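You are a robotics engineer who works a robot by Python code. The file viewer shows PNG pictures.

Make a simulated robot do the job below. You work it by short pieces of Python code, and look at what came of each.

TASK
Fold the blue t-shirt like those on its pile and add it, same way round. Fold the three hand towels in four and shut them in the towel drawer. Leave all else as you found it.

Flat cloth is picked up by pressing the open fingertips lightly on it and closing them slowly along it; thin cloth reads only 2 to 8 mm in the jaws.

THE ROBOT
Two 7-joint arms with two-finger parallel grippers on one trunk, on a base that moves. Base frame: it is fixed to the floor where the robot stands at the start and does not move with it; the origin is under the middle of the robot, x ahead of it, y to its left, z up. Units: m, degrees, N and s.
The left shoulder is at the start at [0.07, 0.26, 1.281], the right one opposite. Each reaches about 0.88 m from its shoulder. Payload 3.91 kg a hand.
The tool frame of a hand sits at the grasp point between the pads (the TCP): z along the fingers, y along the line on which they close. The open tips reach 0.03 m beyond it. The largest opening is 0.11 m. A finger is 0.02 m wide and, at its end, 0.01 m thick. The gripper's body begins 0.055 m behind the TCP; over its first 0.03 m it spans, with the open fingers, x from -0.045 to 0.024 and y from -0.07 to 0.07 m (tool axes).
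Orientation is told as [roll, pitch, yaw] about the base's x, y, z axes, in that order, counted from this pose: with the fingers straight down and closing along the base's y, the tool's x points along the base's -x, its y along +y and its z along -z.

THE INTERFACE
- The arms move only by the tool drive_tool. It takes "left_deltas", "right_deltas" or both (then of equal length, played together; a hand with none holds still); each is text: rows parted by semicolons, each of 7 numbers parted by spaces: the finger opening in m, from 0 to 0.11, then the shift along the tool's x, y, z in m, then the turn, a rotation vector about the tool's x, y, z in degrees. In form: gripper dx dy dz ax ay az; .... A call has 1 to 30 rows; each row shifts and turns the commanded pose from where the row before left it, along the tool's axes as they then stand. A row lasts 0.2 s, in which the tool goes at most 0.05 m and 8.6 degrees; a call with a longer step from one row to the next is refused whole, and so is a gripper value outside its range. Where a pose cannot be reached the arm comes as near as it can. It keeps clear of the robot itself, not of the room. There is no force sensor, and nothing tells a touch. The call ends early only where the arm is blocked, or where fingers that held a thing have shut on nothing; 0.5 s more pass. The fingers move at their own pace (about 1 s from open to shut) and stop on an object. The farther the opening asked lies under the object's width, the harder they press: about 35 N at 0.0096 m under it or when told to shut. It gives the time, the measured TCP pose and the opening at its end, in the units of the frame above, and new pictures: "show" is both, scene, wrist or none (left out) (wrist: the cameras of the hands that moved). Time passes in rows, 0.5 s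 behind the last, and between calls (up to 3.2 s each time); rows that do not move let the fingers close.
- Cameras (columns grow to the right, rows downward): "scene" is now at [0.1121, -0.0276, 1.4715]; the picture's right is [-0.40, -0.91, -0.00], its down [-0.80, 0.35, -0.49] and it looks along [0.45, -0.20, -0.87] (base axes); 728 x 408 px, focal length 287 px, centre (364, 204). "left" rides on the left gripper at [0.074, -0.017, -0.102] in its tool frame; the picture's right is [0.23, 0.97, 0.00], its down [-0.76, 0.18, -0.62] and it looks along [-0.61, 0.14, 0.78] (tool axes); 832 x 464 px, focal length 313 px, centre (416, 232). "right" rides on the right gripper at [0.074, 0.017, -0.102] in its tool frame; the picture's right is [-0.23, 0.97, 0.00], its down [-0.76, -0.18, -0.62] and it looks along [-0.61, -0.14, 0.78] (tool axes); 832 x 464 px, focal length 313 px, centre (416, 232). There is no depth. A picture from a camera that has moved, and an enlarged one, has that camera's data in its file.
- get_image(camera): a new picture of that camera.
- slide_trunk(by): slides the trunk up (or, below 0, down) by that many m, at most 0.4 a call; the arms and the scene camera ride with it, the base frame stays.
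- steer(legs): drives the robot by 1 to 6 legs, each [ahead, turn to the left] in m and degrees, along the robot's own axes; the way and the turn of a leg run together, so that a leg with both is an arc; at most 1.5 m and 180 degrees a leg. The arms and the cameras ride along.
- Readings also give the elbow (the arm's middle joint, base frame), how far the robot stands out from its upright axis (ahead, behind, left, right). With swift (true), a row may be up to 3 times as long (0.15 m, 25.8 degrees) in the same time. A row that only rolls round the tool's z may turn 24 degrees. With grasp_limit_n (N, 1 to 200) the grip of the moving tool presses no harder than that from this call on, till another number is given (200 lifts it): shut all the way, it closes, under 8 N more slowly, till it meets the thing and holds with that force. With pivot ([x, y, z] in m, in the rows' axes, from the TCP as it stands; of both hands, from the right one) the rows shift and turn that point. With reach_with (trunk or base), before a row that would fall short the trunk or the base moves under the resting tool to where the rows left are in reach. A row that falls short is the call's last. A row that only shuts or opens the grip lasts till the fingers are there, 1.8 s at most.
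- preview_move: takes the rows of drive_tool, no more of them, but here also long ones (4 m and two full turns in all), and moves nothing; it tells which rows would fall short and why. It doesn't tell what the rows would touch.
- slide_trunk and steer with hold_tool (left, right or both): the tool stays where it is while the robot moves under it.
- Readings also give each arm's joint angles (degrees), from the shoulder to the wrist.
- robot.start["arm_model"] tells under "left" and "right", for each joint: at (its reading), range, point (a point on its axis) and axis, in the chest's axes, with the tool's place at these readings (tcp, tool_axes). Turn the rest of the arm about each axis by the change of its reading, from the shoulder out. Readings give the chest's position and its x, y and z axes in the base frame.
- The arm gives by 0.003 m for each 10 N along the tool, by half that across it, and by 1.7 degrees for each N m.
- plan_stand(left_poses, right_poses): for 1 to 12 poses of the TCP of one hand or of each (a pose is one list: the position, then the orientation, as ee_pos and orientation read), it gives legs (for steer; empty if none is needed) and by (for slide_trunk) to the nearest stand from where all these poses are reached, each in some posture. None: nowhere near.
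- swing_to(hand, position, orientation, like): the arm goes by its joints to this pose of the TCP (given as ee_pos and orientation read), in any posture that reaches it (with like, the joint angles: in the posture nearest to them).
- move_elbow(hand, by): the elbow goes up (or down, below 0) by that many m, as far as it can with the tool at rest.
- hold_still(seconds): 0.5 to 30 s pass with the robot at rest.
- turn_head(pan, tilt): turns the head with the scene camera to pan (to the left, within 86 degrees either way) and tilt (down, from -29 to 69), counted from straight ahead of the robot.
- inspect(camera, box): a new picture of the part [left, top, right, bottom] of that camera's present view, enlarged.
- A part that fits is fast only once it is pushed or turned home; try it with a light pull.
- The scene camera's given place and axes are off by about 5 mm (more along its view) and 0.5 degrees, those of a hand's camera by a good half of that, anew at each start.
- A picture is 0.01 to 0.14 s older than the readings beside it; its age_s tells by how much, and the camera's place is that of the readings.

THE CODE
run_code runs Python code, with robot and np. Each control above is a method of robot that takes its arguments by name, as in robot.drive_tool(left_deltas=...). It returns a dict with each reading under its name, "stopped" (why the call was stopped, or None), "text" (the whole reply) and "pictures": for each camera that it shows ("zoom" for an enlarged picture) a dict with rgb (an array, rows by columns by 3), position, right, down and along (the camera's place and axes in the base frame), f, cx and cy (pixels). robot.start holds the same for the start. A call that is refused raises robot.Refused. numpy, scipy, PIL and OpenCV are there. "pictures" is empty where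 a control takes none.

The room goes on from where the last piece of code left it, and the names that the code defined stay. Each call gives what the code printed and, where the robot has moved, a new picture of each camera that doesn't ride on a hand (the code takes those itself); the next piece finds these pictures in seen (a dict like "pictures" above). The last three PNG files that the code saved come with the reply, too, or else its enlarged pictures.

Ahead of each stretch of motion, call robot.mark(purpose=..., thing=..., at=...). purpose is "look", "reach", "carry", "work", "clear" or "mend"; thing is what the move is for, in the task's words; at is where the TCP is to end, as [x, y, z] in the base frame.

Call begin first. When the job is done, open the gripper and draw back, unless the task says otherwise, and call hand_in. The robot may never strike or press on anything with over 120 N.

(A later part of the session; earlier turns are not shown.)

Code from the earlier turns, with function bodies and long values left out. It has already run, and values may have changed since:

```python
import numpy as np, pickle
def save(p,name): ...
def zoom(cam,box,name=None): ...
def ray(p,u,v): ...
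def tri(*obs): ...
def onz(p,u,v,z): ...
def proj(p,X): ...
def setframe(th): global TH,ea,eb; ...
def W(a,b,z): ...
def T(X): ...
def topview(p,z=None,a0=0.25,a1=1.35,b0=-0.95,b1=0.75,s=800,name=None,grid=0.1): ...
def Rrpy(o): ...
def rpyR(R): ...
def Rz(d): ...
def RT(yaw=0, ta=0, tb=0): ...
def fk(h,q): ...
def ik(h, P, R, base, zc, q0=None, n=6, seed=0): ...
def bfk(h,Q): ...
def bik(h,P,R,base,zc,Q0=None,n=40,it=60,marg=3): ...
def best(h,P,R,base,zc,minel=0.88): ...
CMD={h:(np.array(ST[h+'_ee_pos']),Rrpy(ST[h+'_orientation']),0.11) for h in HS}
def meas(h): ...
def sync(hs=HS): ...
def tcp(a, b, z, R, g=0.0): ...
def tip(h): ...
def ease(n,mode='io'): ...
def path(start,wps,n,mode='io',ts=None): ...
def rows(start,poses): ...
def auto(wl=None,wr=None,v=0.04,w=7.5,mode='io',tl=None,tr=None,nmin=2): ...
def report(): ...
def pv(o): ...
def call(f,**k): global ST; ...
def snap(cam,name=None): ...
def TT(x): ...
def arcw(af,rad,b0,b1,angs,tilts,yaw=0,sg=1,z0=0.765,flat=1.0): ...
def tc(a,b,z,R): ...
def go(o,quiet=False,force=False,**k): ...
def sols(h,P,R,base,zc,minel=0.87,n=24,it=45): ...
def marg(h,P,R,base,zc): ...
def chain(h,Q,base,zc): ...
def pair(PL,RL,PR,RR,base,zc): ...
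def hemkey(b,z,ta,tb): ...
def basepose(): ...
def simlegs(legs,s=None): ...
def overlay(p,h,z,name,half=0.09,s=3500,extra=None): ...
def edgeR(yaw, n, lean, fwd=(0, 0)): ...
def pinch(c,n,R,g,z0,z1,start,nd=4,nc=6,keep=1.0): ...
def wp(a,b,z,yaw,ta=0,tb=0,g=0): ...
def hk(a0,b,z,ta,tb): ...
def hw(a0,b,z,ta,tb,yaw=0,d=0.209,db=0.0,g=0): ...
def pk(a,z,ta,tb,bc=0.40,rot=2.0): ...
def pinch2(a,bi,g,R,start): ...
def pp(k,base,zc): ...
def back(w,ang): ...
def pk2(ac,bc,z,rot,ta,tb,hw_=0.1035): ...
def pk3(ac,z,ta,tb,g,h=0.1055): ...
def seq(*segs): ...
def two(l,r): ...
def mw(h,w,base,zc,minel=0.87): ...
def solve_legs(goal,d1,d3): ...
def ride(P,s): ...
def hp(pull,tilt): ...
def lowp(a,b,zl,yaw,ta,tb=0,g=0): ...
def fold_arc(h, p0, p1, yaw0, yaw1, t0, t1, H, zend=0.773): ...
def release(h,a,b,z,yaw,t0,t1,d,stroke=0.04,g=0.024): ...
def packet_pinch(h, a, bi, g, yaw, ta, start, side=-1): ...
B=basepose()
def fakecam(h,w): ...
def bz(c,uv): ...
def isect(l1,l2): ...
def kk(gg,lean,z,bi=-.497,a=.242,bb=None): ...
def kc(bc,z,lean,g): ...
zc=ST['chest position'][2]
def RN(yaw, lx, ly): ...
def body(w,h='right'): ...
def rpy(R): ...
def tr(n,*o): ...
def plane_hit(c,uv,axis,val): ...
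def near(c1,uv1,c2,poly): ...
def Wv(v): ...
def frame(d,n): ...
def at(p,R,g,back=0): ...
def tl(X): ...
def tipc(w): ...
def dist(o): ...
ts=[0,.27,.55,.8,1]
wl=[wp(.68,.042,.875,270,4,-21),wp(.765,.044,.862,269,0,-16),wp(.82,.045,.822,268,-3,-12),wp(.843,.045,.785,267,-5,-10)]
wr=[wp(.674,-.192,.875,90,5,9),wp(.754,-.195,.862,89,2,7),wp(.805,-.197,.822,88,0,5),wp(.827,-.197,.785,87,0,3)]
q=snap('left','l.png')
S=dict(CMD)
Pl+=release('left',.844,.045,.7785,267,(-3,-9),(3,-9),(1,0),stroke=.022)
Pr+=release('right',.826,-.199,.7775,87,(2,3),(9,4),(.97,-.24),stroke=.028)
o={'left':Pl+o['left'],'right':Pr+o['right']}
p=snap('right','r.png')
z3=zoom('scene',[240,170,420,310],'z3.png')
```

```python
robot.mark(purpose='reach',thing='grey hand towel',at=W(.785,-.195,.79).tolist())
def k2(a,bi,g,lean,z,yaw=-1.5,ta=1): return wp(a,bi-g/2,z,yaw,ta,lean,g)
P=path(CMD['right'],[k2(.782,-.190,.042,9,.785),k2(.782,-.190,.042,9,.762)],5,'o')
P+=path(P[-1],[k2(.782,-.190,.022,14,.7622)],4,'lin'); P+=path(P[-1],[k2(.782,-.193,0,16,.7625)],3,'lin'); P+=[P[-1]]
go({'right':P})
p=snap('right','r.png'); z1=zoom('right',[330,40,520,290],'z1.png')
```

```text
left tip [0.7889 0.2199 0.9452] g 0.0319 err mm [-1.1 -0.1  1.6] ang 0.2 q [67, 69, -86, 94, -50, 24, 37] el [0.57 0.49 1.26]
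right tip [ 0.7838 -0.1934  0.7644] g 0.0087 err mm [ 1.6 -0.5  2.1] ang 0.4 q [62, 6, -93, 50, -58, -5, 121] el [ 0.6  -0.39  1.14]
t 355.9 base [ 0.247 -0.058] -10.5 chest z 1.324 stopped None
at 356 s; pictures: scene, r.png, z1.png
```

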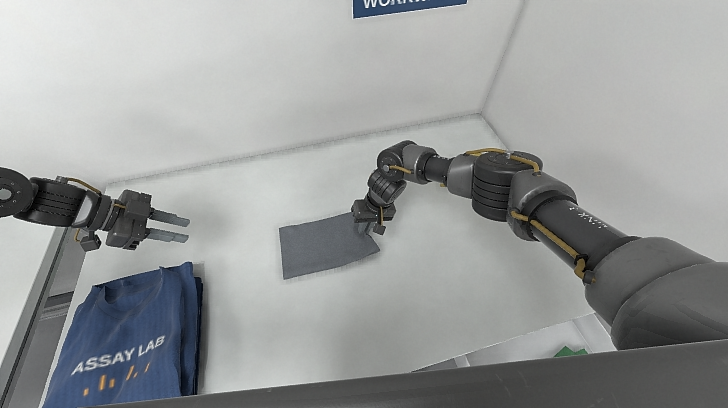

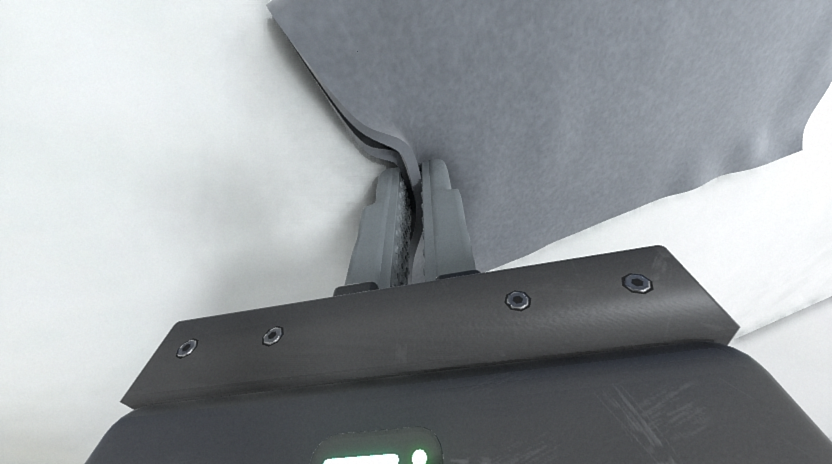

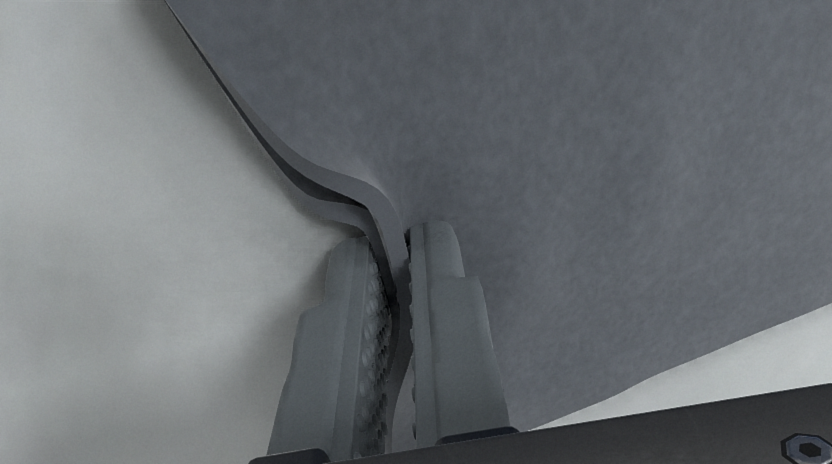

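```python
z3=zoom('scene',[240,170,420,310],'z3.png'); im=topview(z3,z=0.770,a0=0.62,a1=0.92,b0=-0.3,b1=0.12,s=2000,name='tv.png',grid=0.02)
tsf=[0,.2,.38,.56,.74,.89,1]
for t1 in [(0,-10),(0,0),(0,8),(8,0),(10,8)]:
    ws=fold_arc('right',(.783,-.193),(.78,.022),-1.5,1,(1,16),t1,H=.095,zend=.783)
    o=auto(wr=ws,v=.03,tr=tsf); print(t1,len(o['right']),end=' '); pv(o)
```

```text
(0, -10) 15 right hand would fall short: row 9, 10, 11, 12, 13, 14, 15 (row 9: joint 2 at its end (1 is at the shoulder); short by 0.019 m and 2.0 degrees; no clear posture reaches the last pose from here; it does with the tool turned by [29.0, -7.0, 4.0] degrees about the base axes; with reach_with the robot looks for a place from which the rows are in reach)
(0, 0) 15 right hand would fall short: row 10, 11, 12, 13, 14, 15 (row 10: joint 2 at its end (1 is at the shoulder); short by 0.021 m and 1.0 degrees; no clear posture reaches the last pose from here; it does with the tool turned by [29.0, -8.0, 0.0] degrees about the base axes; with reach_with the robot looks for a place from which the rows are in reach)
(0, 8) 15 right hand would fall short: row 11, 12, 13, 14, 15 (row 11: joint 2 at its end (1 is at the shoulder); short by 0.018 m and 0.0 degrees; no clear posture reaches the last pose from here; it does with the base 0.1 m ahead and 0.0 to the left and the trunk moved by -0.15; it does with the tool turned by [29.0, -7.0, -3.0] degrees about the base axes; with reach_with the robot looks for a place from which the rows are in reach)
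(8, 0) 15 right hand would fall short: row 11, 12, 13, 14, 15 (row 11: the arm would meet the robot's body; short by 0.02 m and 1.0 degrees; no clear posture reaches the last pose from here; it does with the tool turned by [14.0, -4.0, 2.0] degrees about the base axes; with reach_with the robot looks for a place from which the rows are in reach)
(10, 8) 15 right hand would fall short: row 13, 14, 15 (row 13: the arm would meet the robot's body; short by 0.012 m and 0.0 degrees; the last pose is in reach with the trunk moved by -0.1 m; with reach_with the robot looks for a place from which the rows are in reach)
at 356 s; pictures: scene, z3.png, tv.png
```

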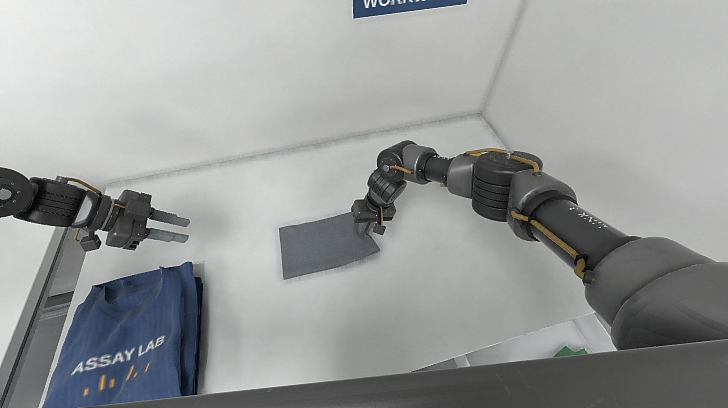

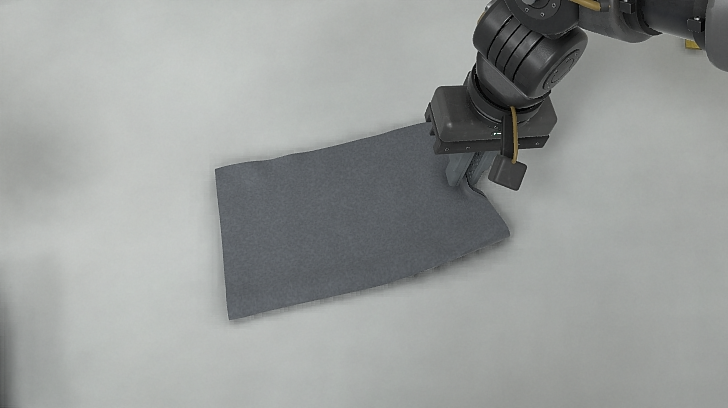

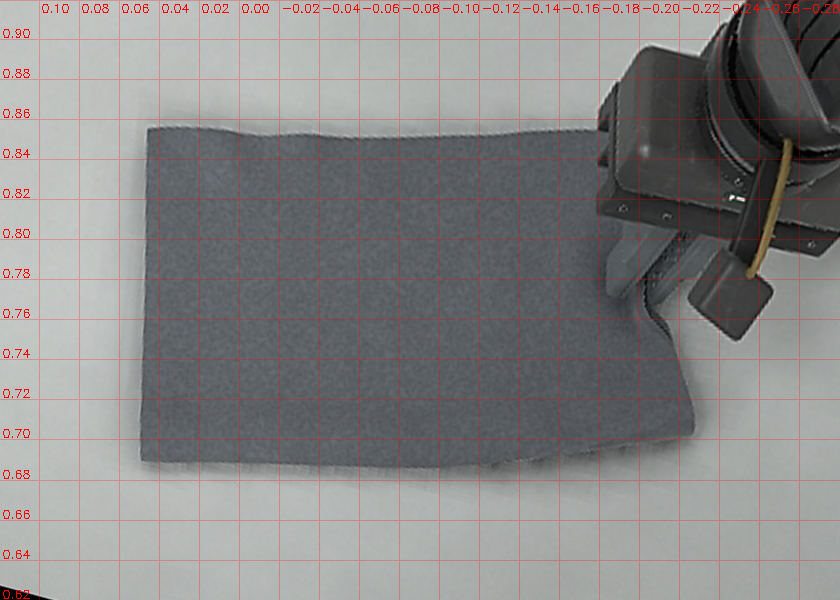

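```python
for sh in (.14,.18,.21):
  for t1 in [(0,-10),(4,-5)]:
    S=dict(CMD); CMD['right']=wp(.783,-.193-sh,.775,-1.5,1,18)
    ws=fold_arc('right',(.783,-.193-sh),(.78,.022-sh),-1.5,1,(1,18),t1,H=.095,zend=.783)+[wp(.78,.075-sh,.787,1,t1[0],t1[1]+12)]
    o2=auto(wr=ws,v=.045); CMD.update(S)
    o1=auto(wr=[wp(.783,-.193-sh,.775,-1.5,1,18)],v=.045)
    print(sh,t1,end=' '); pv({'right':o1['right']+o2['right']})
```

```text
0.14 (0, -10) right hand would fall short: row 14, 17 (row 14: the arm would meet the robot's body; short by 0.007 m and 0.0 degrees; the last pose is in reach with the trunk moved by -0.05 m; with reach_with the robot looks for a place from which the rows are in reach)
0.14 (4, -5) every row is in reach
0.18 (0, -10) every row is in reach
0.18 (4, -5) every row is in reach
0.21 (0, -10) every row is in reach
0.21 (4, -5) every row is in reach
at 356 s; pictures: scene
```

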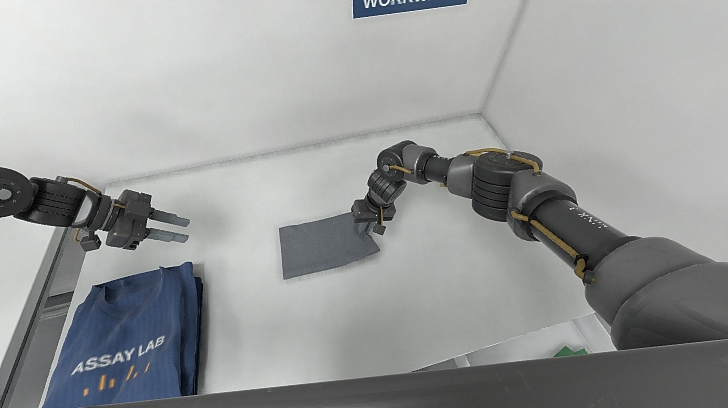

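```python
robot.mark(purpose='work',thing='grey hand towel',at=W(.78,-.35,.84).tolist())
o=auto(wr=[wp(.783,-.205,.795,-1.5,1,18),wp(.782,-.27,.815,-1,1,18),wp(.780,-.352,.822,0,1,16)],v=.03)
go(o)
p=snap('right','r.png'); z3=zoom('scene',[310,160,480,290],'z3.png'); im=topview(z3,z=0.770,a0=0.62,a1=0.92,b0=-0.45,b1=-0.03,s=2000,name='tv.png',grid=0.02)
```

```text
left tip [0.7892 0.2194 0.9451] g 0.0319 err mm [-0.8 -0.7  1.5] ang 0.2 q [67, 69, -86, 94, -50, 24, 37] el [0.57 0.49 1.26]
right tip [ 0.7819 -0.3528  0.8216] g 0.0046 err mm [ 1.7 -0.7 -0.1] ang 0.4 q [68, 25, -93, 63, -62, 2, 116] el [ 0.57 -0.52  1.19]
t 358.1 base [ 0.247 -0.058] -10.5 chest z 1.3239 stopped None
at 358 s; pictures: scene, r.png, z3.png, tv.png
```

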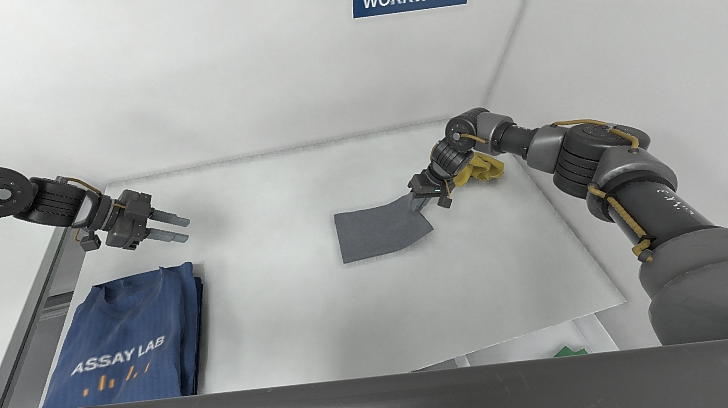

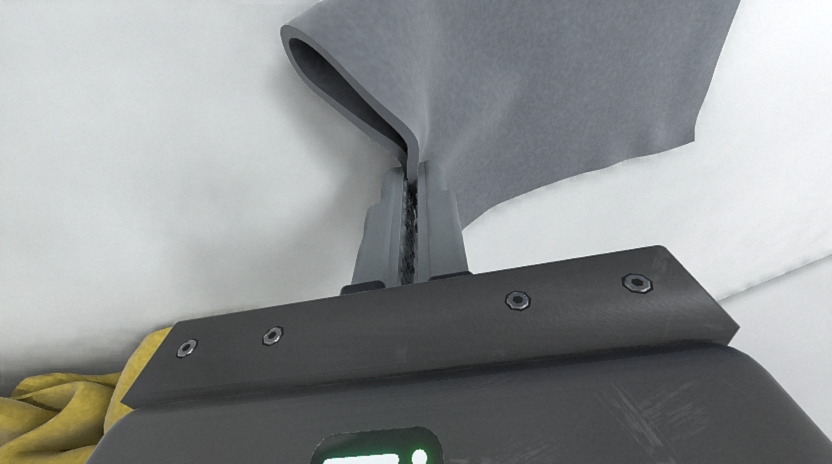

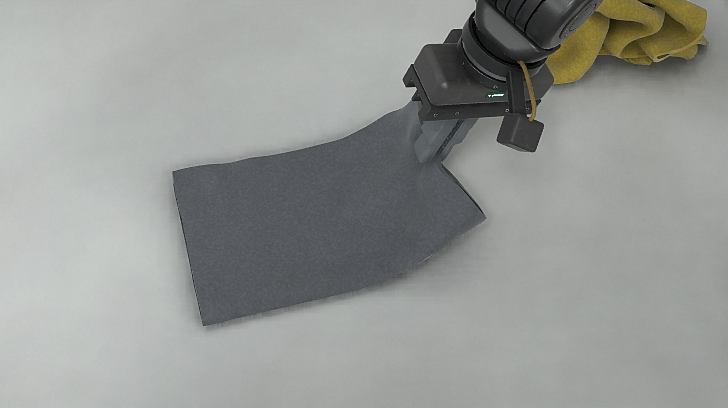

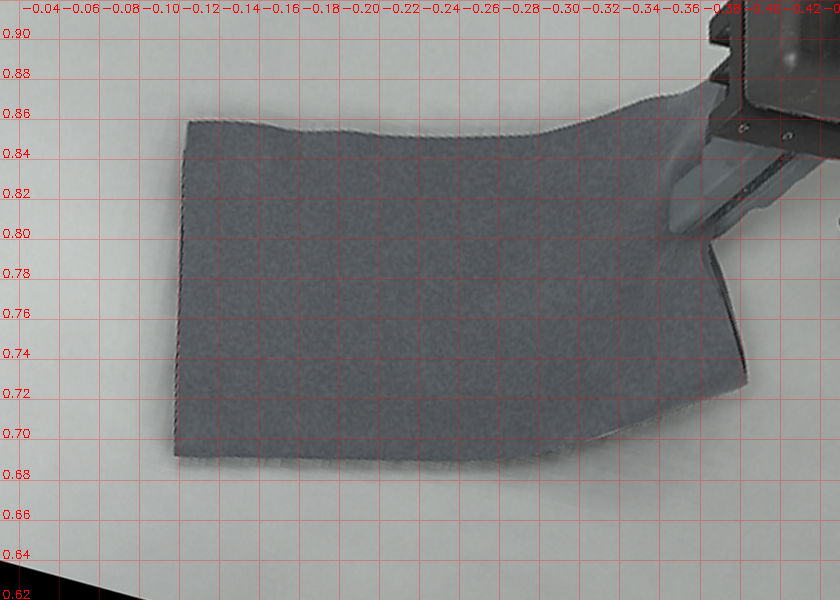

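```python
robot.mark(purpose='work',thing='grey hand towel',at=W(.783,-.142,.82).tolist())
ws=[wp(.781,-.315,.856,0,1,12),wp(.781,-.255,.868,-1,1,6),wp(.782,-.198,.855,-2,1,0),wp(.782,-.16,.824,-3,1,-6),wp(.782,-.143,.792,-3,1,-9)]
o=auto(wr=ws,v=.026); print(len(o['right'])); go(o)
p=snap('right','r.png'); z3=zoom('scene',[300,170,440,290],'z3.png'); im=topview(z3,z=0.775,a0=0.62,a1=0.92,b0=-0.35,b1=-0.03,s=2400,name='tv.png',grid=0.02)
```

```text
15
left tip [0.7894 0.2196 0.945 ] g 0.0319 err mm [-0.6 -0.4  1.4] ang 0.2 q [67, 69, -86, 94, -50, 24, 37] el [0.57 0.49 1.26]
right tip [ 0.7836 -0.1429  0.7912] g 0.0046 err mm [ 1.6  0.1 -0.5] ang 0.2 q [66, -21, -106, 25, -72, -11, 132] el [ 0.6  -0.22  1.18]
t 362.0 base [ 0.247 -0.058] -10.5 chest z 1.3246 stopped None
at 362 s; pictures: scene, r.png, z3.png, tv.png
```

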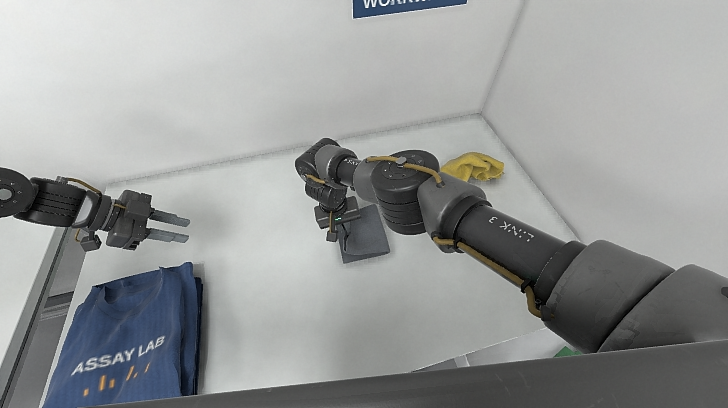

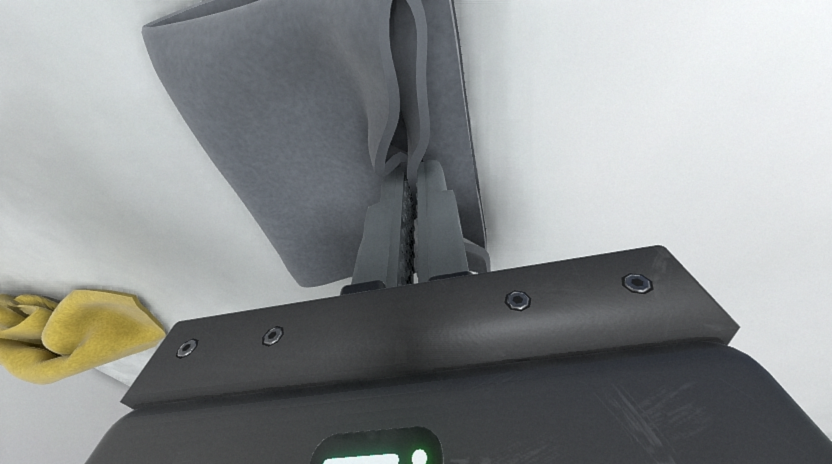

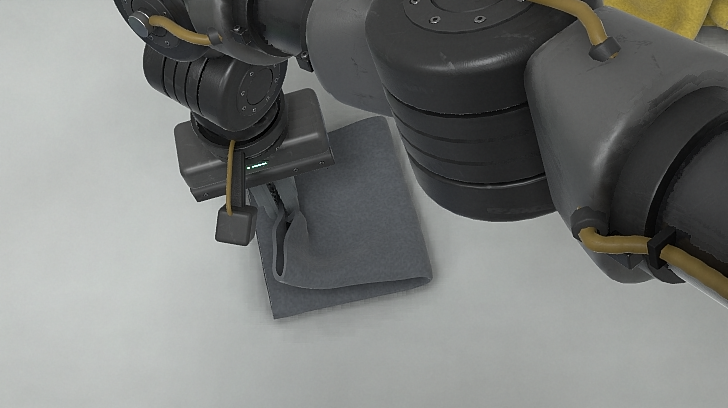

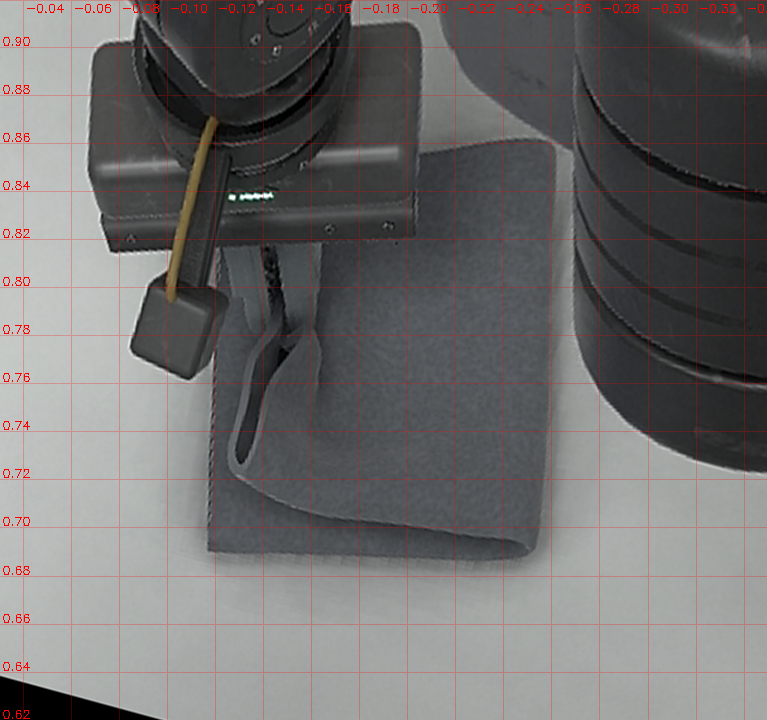

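```python
S=dict(CMD)
P=path(S['right'],[wp(.774,-.142,.787,-2,1,-7)],2,'lin'); CMD['right']=P[-1]
P+=release('right',.774,-.142,.7865,-2,(2,-4),(5,6),(0,1),stroke=.035,g=.026); CMD['right']=P[-1]
o=auto(wr=[wp(.775,-.16,.845,-2,3,9,.046),wp(.772,-.25,.835,-2,1,12,.052)],v=.035)
CMD.update(S)
robot.mark(purpose='clear',thing='grey hand towel',at=W(.772,-.25,.865).tolist())
go({'right':P+o['right']})
p=snap('right','r.png'); z3=zoom('scene',[300,170,440,290],'z3.png'); overlay(p,'right',0.775,'z1.png',half=0.13,s=2600)
```

```text
left tip [0.7893 0.2194 0.9452] g 0.0319 err mm [-0.8 -0.7  1.6] ang 0.2 q [67, 69, -86, 94, -50, 24, 37] el [0.57 0.49 1.26]
right tip [ 0.7723 -0.2506  0.8344] g 0.0505 err mm [ 0.2 -0.5 -0.4] ang 0.4 q [70, 16, -94, 71, -65, -7, 133] el [ 0.6  -0.46  1.19]
t 365.6 base [ 0.247 -0.058] -10.5 chest z 1.3235 stopped None
at 366 s; pictures: scene, r.png, z3.png, z1.png
```

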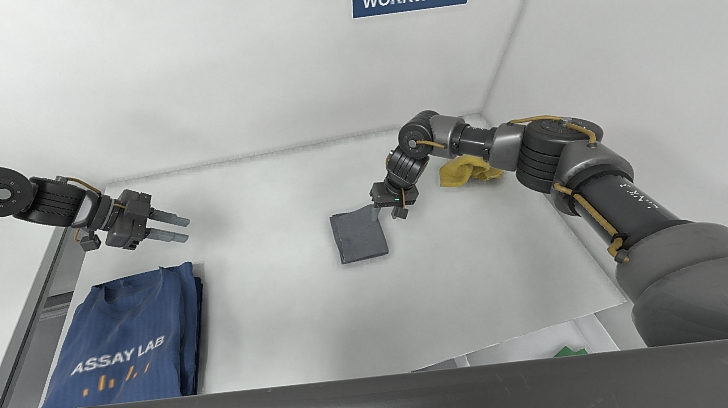

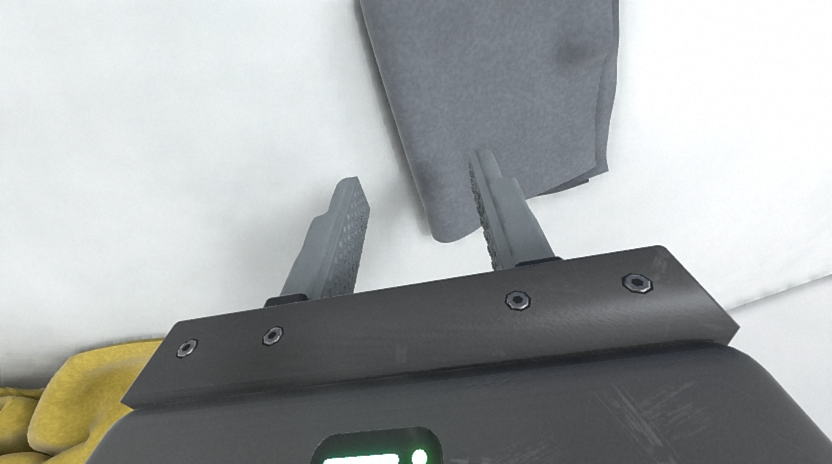

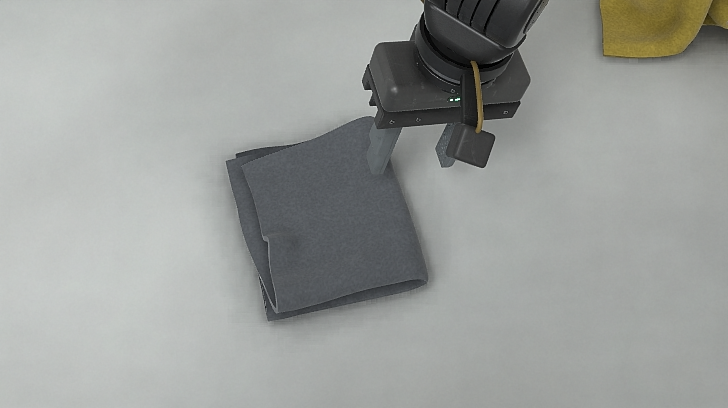

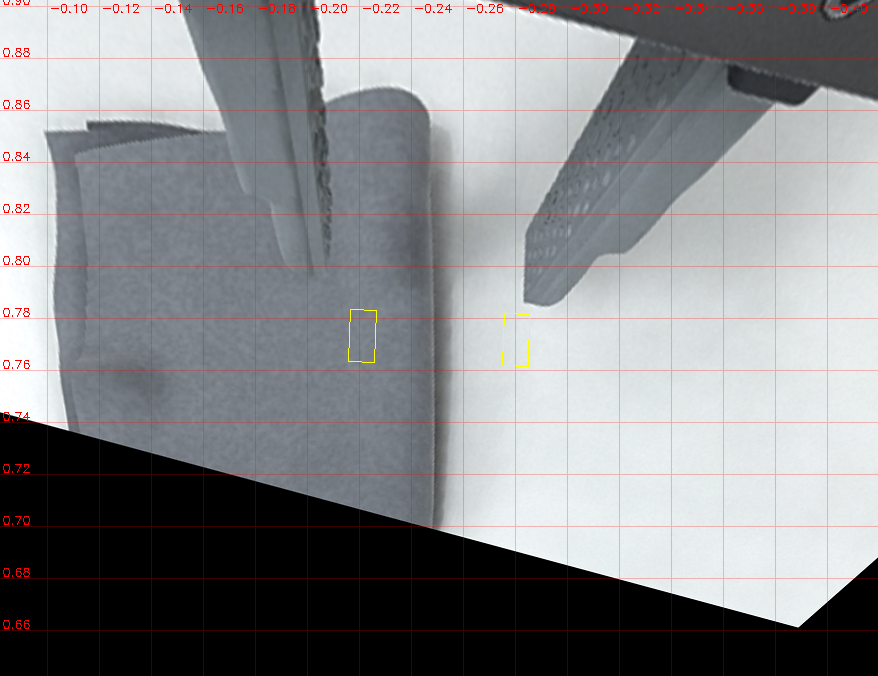

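```python
robot.mark(purpose='reach',thing='grey hand towel',at=W(.772,-.235,.79).tolist())
p1,q1=packet_pinch('right',.771,-.221,.048,-1,1,CMD['right'],side=-1)
go({'right':p1+q1})
p=snap('right','r.png'); z3=zoom('scene',[300,170,440,290],'z3.png')
```

```text
left tip [0.7886 0.2196 0.9454] g 0.0319 err mm [-1.4 -0.4  1.8] ang 0.2 q [67, 69, -86, 94, -50, 24, 37] el [0.57 0.49 1.26]
right tip [ 0.7733 -0.2283  0.7686] g 0.0091 err mm [ 2.3 -0.4  3. ] ang 0.5 q [60, 15, -92, 55, -52, 6, 116] el [ 0.58 -0.45  1.14]
t 368.3 base [ 0.247 -0.058] -10.5 chest z 1.3235 stopped None
at 368 s; pictures: scene, r.png, z3.png
```

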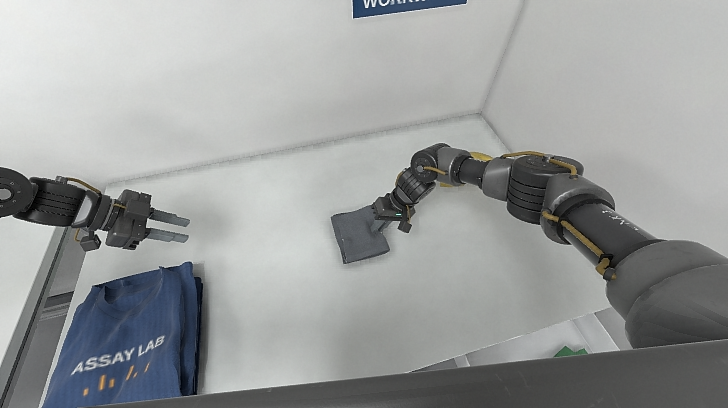

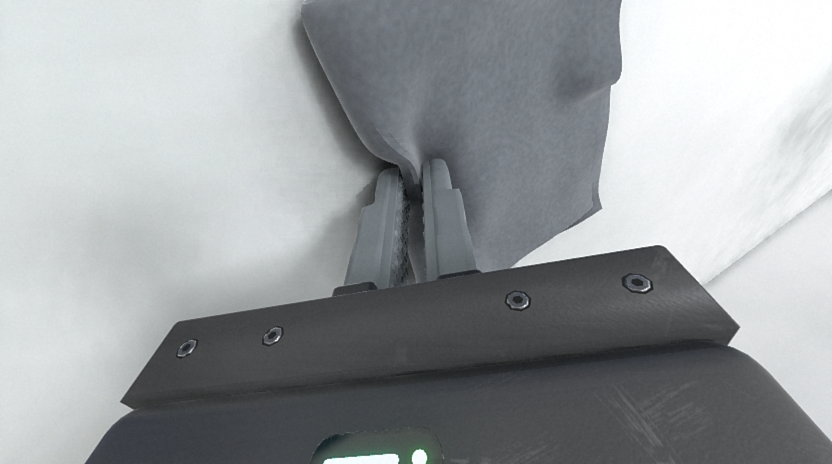

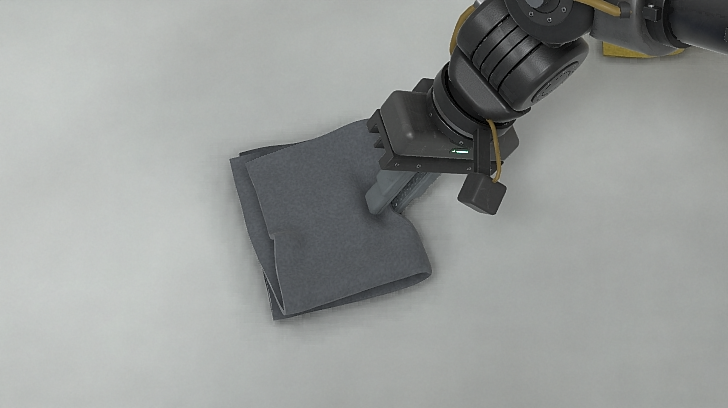

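```python
robot.mark(purpose='carry',thing='grey hand towel',at=W(.255,-.49,.68).tolist())
o=auto(wr=[wp(.77,-.225,.82,0,1,26),wp(.755,-.23,.885,0,0,28),wp(.66,-.30,.925,0,0,36),wp(.54,-.385,.925,0,0,43)],v=.035)
print(len(o['right'])); go(o)
p=snap('right','r.png'); z3=zoom('scene',[420,210,580,340],'z3.png')
```

```text
18
left tip [0.7891 0.2195 0.9451] g 0.0319 err mm [-0.9 -0.6  1.5] ang 0.2 q [67, 69, -86, 94, -50, 24, 37] el [0.57 0.49 1.26]
right tip [ 0.5406 -0.3861  0.9235] g 0.0076 err mm [ 0.6 -1.1 -1.4] ang 0.2 q [52, 69, -80, 116, -51, 15, 120] el [ 0.34 -0.69  1.23]
t 372.4 base [ 0.247 -0.058] -10.5 chest z 1.3238 stopped None
at 374 s; pictures: scene, r.png, z3.png
```

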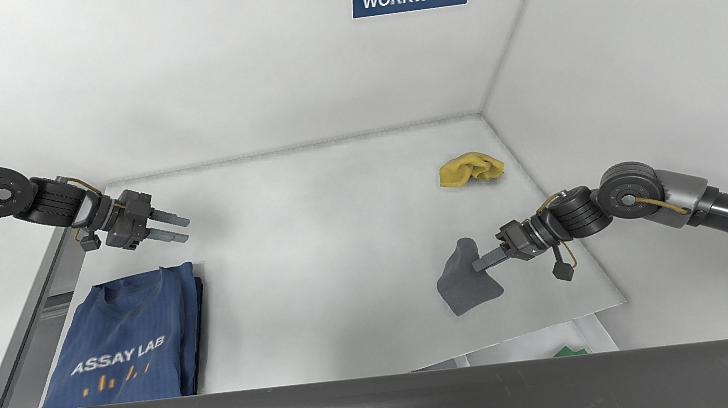

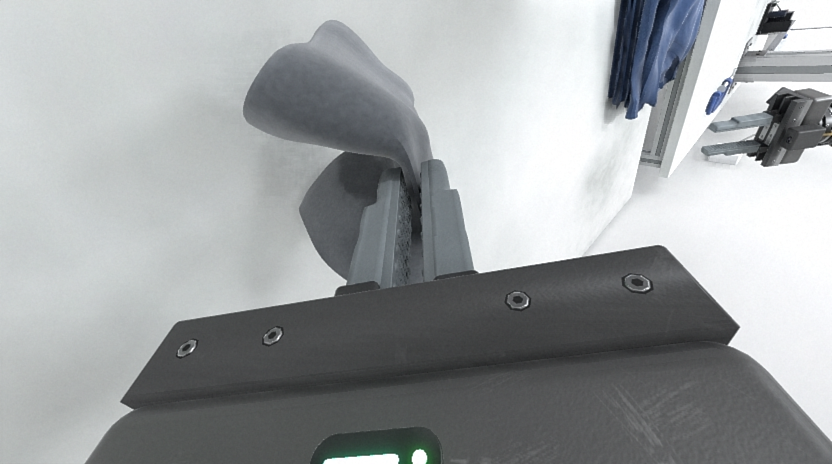

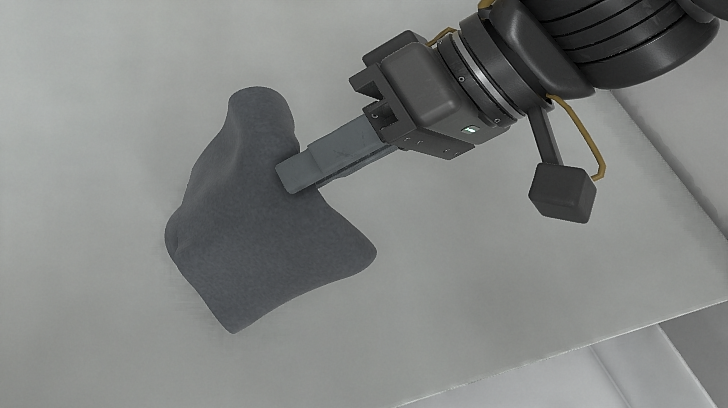

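```python
o=auto(wr=[wp(.40,-.44,.925,0,0,44),wp(.29,-.46,.91,0,0,41),wp(.258,-.44,.85,0,0,26),wp(.258,-.408,.795,0,0,4)],v=.035)
print(len(o['right'])); go(o)
p=snap('right','r.png'); z3=zoom('scene',[440,320,560,390],'z3.png')
```

```text
21
left tip [0.7892 0.2196 0.9451] g 0.0319 err mm [-0.9 -0.5  1.5] ang 0.2 q [67, 69, -86, 94, -50, 24, 37] el [0.57 0.49 1.26]
right tip [ 0.2598 -0.4087  0.7922] g 0.0072 err mm [ 1.8 -0.8 -2.7] ang 0.3 q [20, 72, -112, 135, 2, -57, 84] el [ 0.24 -0.68  1.19]
t 378.9 base [ 0.247 -0.058] -10.5 chest z 1.3241 stopped None
at 380 s; pictures: scene, r.png, z3.png
```

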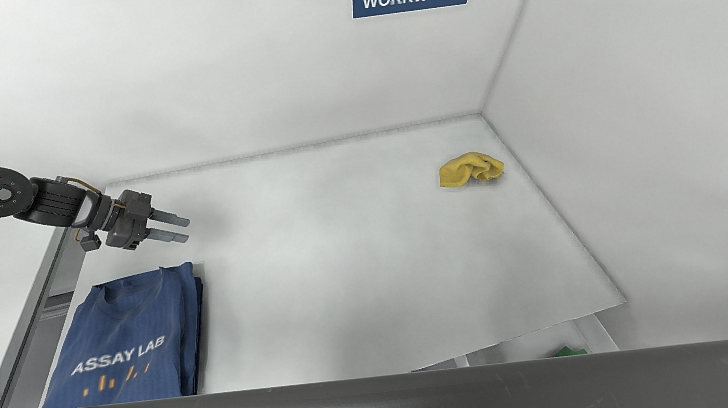

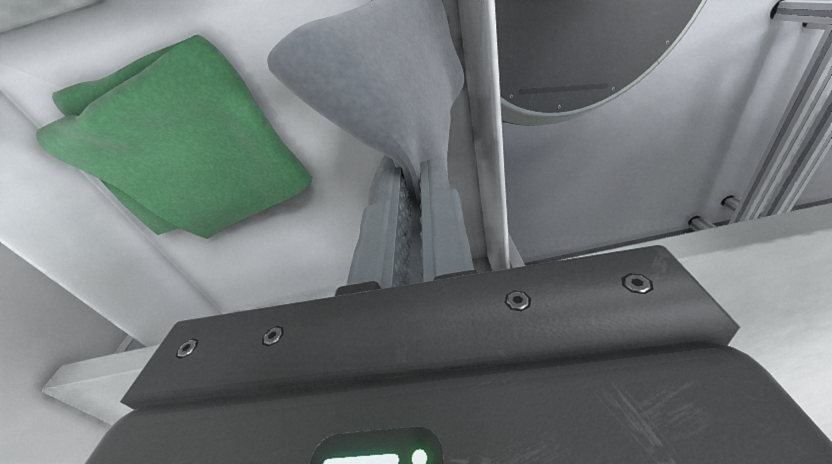

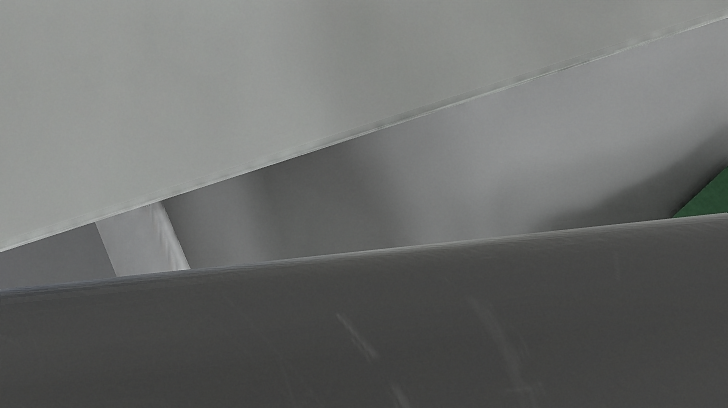

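```python
ws=[wp(.256,-.398,.772,0,0,3),wp(.257,-.407,.752,0,0,7),wp(.258,-.438,.730,0,0,13),wp(.259,-.477,.706,0,0,20),wp(.259,-.507,.682,0,0,26)]
o=auto(wr=ws,v=.02); print(len(o['right'])); go(o)
p=snap('right','r.png')
im=topview(p,z=0.65,a0=0.1,a1=0.4,b0=-0.65,b1=-0.3,s=2400,name='tv.png',grid=0.02)
```

```text
13
left tip [0.7892 0.2195 0.9451] g 0.0319 err mm [-0.8 -0.6  1.5] ang 0.2 q [67, 69, -86, 94, -50, 24, 37] el [0.57 0.49 1.26]
right tip [ 0.2614 -0.5078  0.6789] g 0.0072 err mm [ 2.3 -0.8 -3.1] ang 0.2 q [22, 71, -111, 92, -3, 6, 87] el [ 0.25 -0.68  1.18]
t 383.7 base [ 0.247 -0.058] -10.5 chest z 1.3241 stopped None
at 384 s; pictures: scene, r.png, tv.png
```

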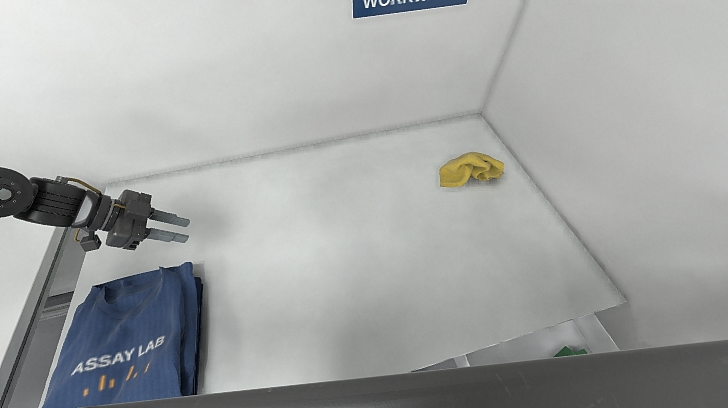

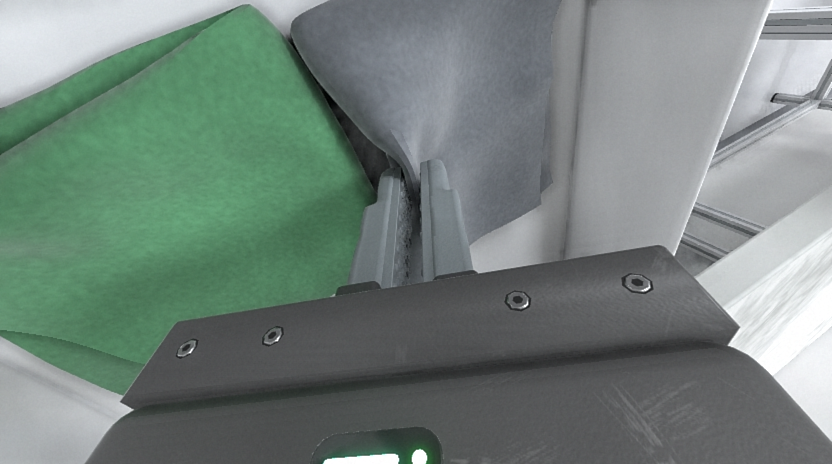

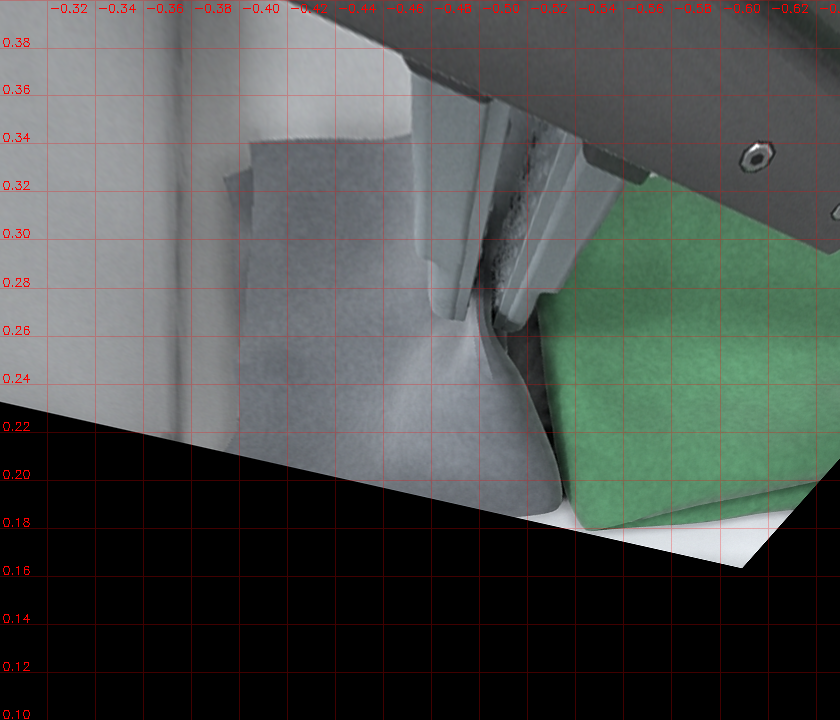

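```python
P=path(CMD['right'],[wp(.258,-.503,.668,0,0,24)],2,'lin')
go({'right':P},quiet=True)
robot.mark(purpose='clear',thing='grey hand towel',at=W(.25,-.50,.82).tolist())
P=path(CMD['right'],[wp(.258,-.506,.673,0,0,22,.03)],3,'lin')
P+=path(P[-1],[wp(.258,-.518,.705,0,0,20,.036),wp(.25,-.50,.795,0,0,8,.038)],7,'io')
go({'right':P})
p=snap('right','r.png'); PG5=p
im=topview(p,z=0.65,a0=0.1,a1=0.4,b0=-0.74,b1=-0.32,s=2000,name='tv.png',grid=0.02)
```

```text
left tip [0.7892 0.2197 0.945 ] g 0.0319 err mm [-0.8 -0.3  1.4] ang 0.2 q [67, 69, -86, 94, -50, 24, 37] el [0.57 0.49 1.26]
right tip [ 0.2522 -0.5013  0.7922] g 0.0376 err mm [ 2.  -1.2 -2.7] ang 0.5 q [22, 86, -109, 126, -5, -31, 84] el [ 0.21 -0.7   1.27]
t 387.2 base [ 0.247 -0.058] -10.5 chest z 1.3241 stopped None
at 387 s; pictures: scene, r.png, tv.png
```

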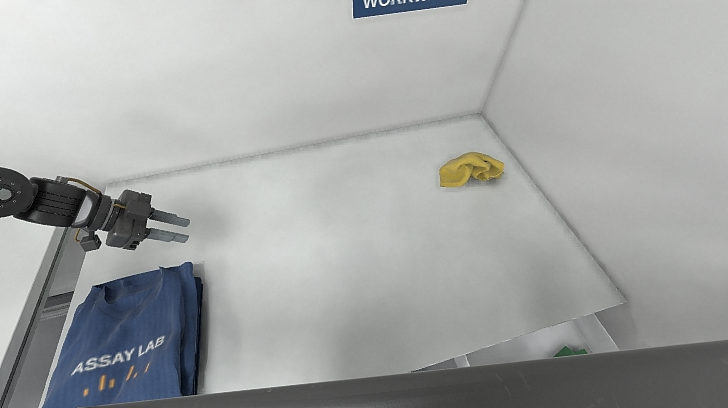

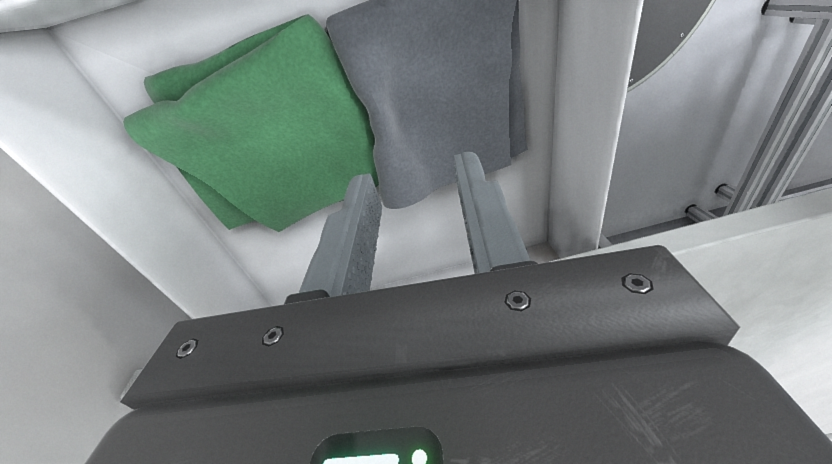

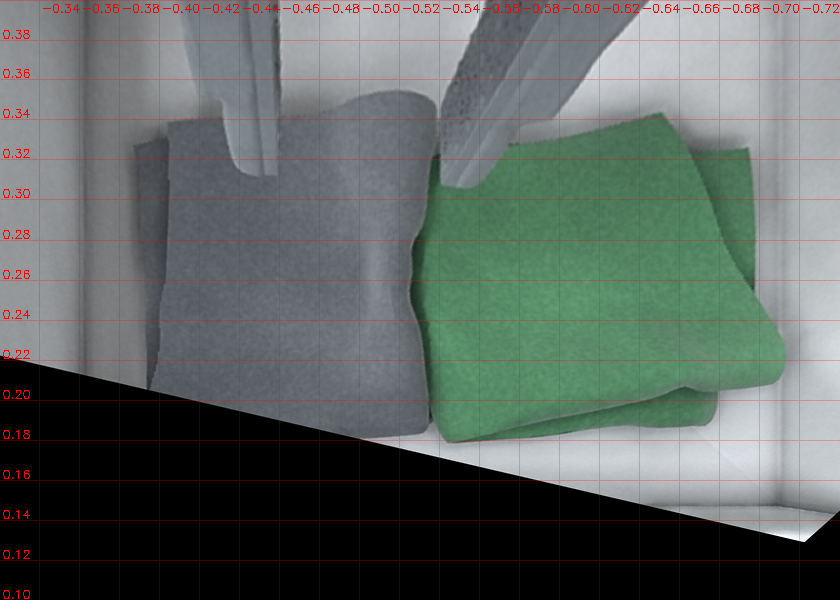

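```python
z1=zoom('right',[310,0,550,220],'z1.png'); ZY4=zoom('scene',[430,140,515,200],'z2.png')
im=topview(ZY4,z=0.775,a0=0.82,a1=1.08,b0=-0.80,b1=-0.44,s=2400,name='tv.png',grid=0.02)
```

```text
at 387 s; pictures: z1.png, z2.png, tv.png
```

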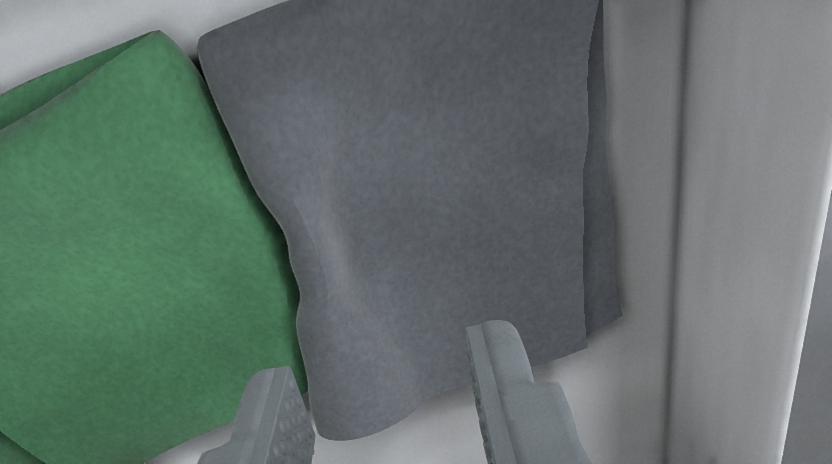

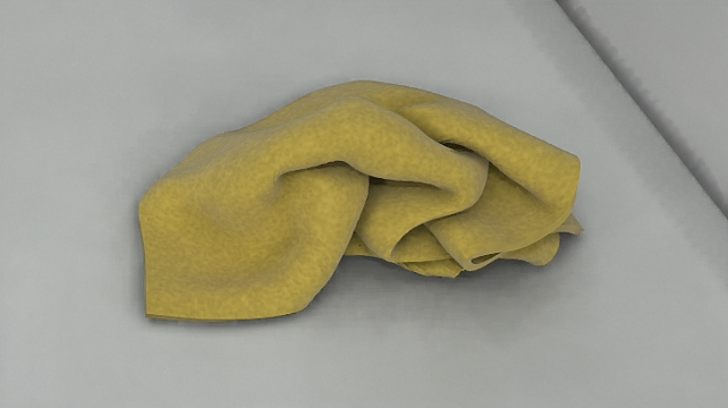

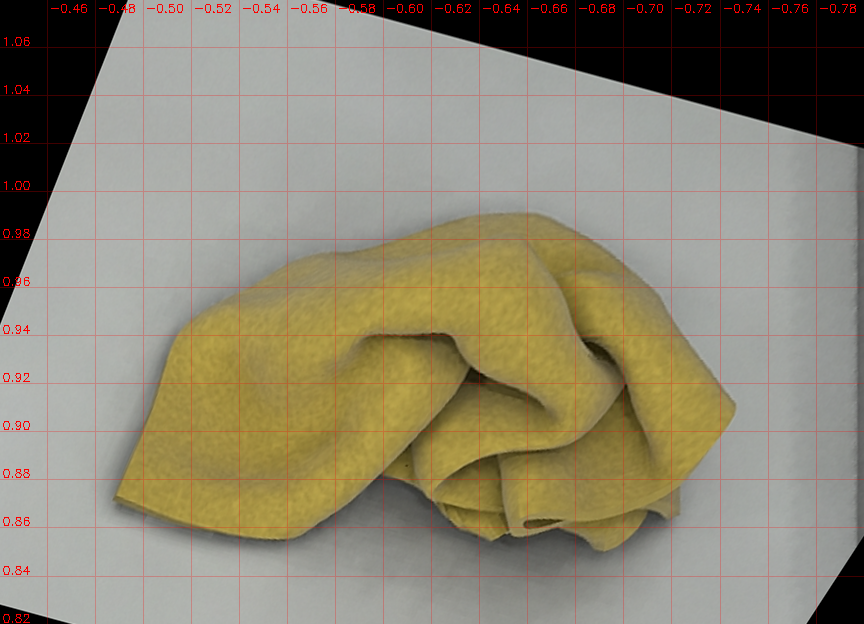

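```python
oriY=RN(159,22,4.5); print(np.round(oriY,1))
w=wp(.893,-.508,.765,*oriY); print(mw('right',w,B,zc))
wmid=wp(.52,-.55,.875,85,0,0,.036)
o1=auto(wr=[wp(.30,-.52,.85,15,0,10,.038),wmid],v=.04,w=8.4,mode='i'); 
S=dict(CMD); CMD['right']=o1['right'][-1]
o2=auto(wr=[wp(.72,-.52,.87,125,12,-6,.036),wp(.875,-.503,.825,*oriY,.036)],v=.04,w=8.4); CMD.update(S)
print(len(o1['right']),len(o2['right']))
pv({'right':(o1['right']+o2['right'])[:30]})
```

```text
[159.   18.9 -12.1]
27
14 13
every row is in reach
at 387 s; pictures: scene
```

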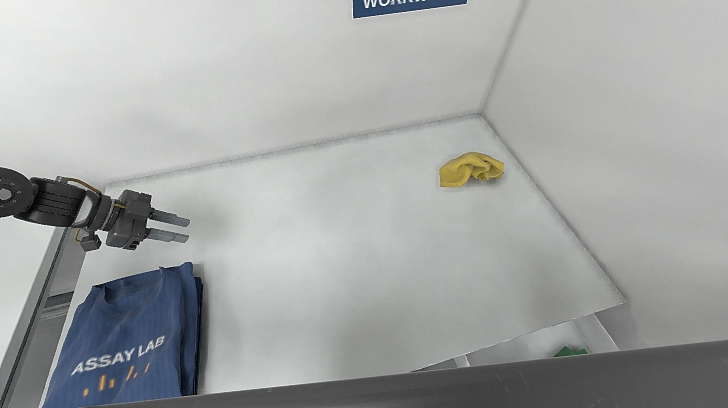

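```python
robot.mark(purpose='reach',thing='yellow hand towel',at=W(.885,-.503,.79).tolist())
o1=auto(wr=[wp(.30,-.52,.85,15,0,10,.038),wp(.52,-.57,.875,85,0,-4,.036)],v=.04,w=8.4)
go(o1)
p=snap('right','r.png'); PG6=p
uv=proj(p,W(.335,-.47,.645)); print(uv)
z1=zoom('right',[int(uv[0]-130),int(max(uv[1]-130,0)),int(uv[0]+130),int(uv[1]+90)],'z1.png')
```

```text
left tip [0.7895 0.2197 0.9448] g 0.0319 err mm [-0.5 -0.4  1.2] ang 0.2 q [67, 69, -86, 94, -50, 24, 37] el [0.57 0.49 1.26]
right tip [ 0.5221 -0.5704  0.8728] g 0.0376 err mm [ 2.  -0.3 -1.5] ang 0.4 q [60, 69, -86, 116, -74, -24, 38] el [ 0.35 -0.69  1.24]
t 390.4 base [ 0.247 -0.058] -10.5 chest z 1.3242 stopped None
[604.57671258 128.53706588]
at 390 s; pictures: scene, r.png, z1.png
```

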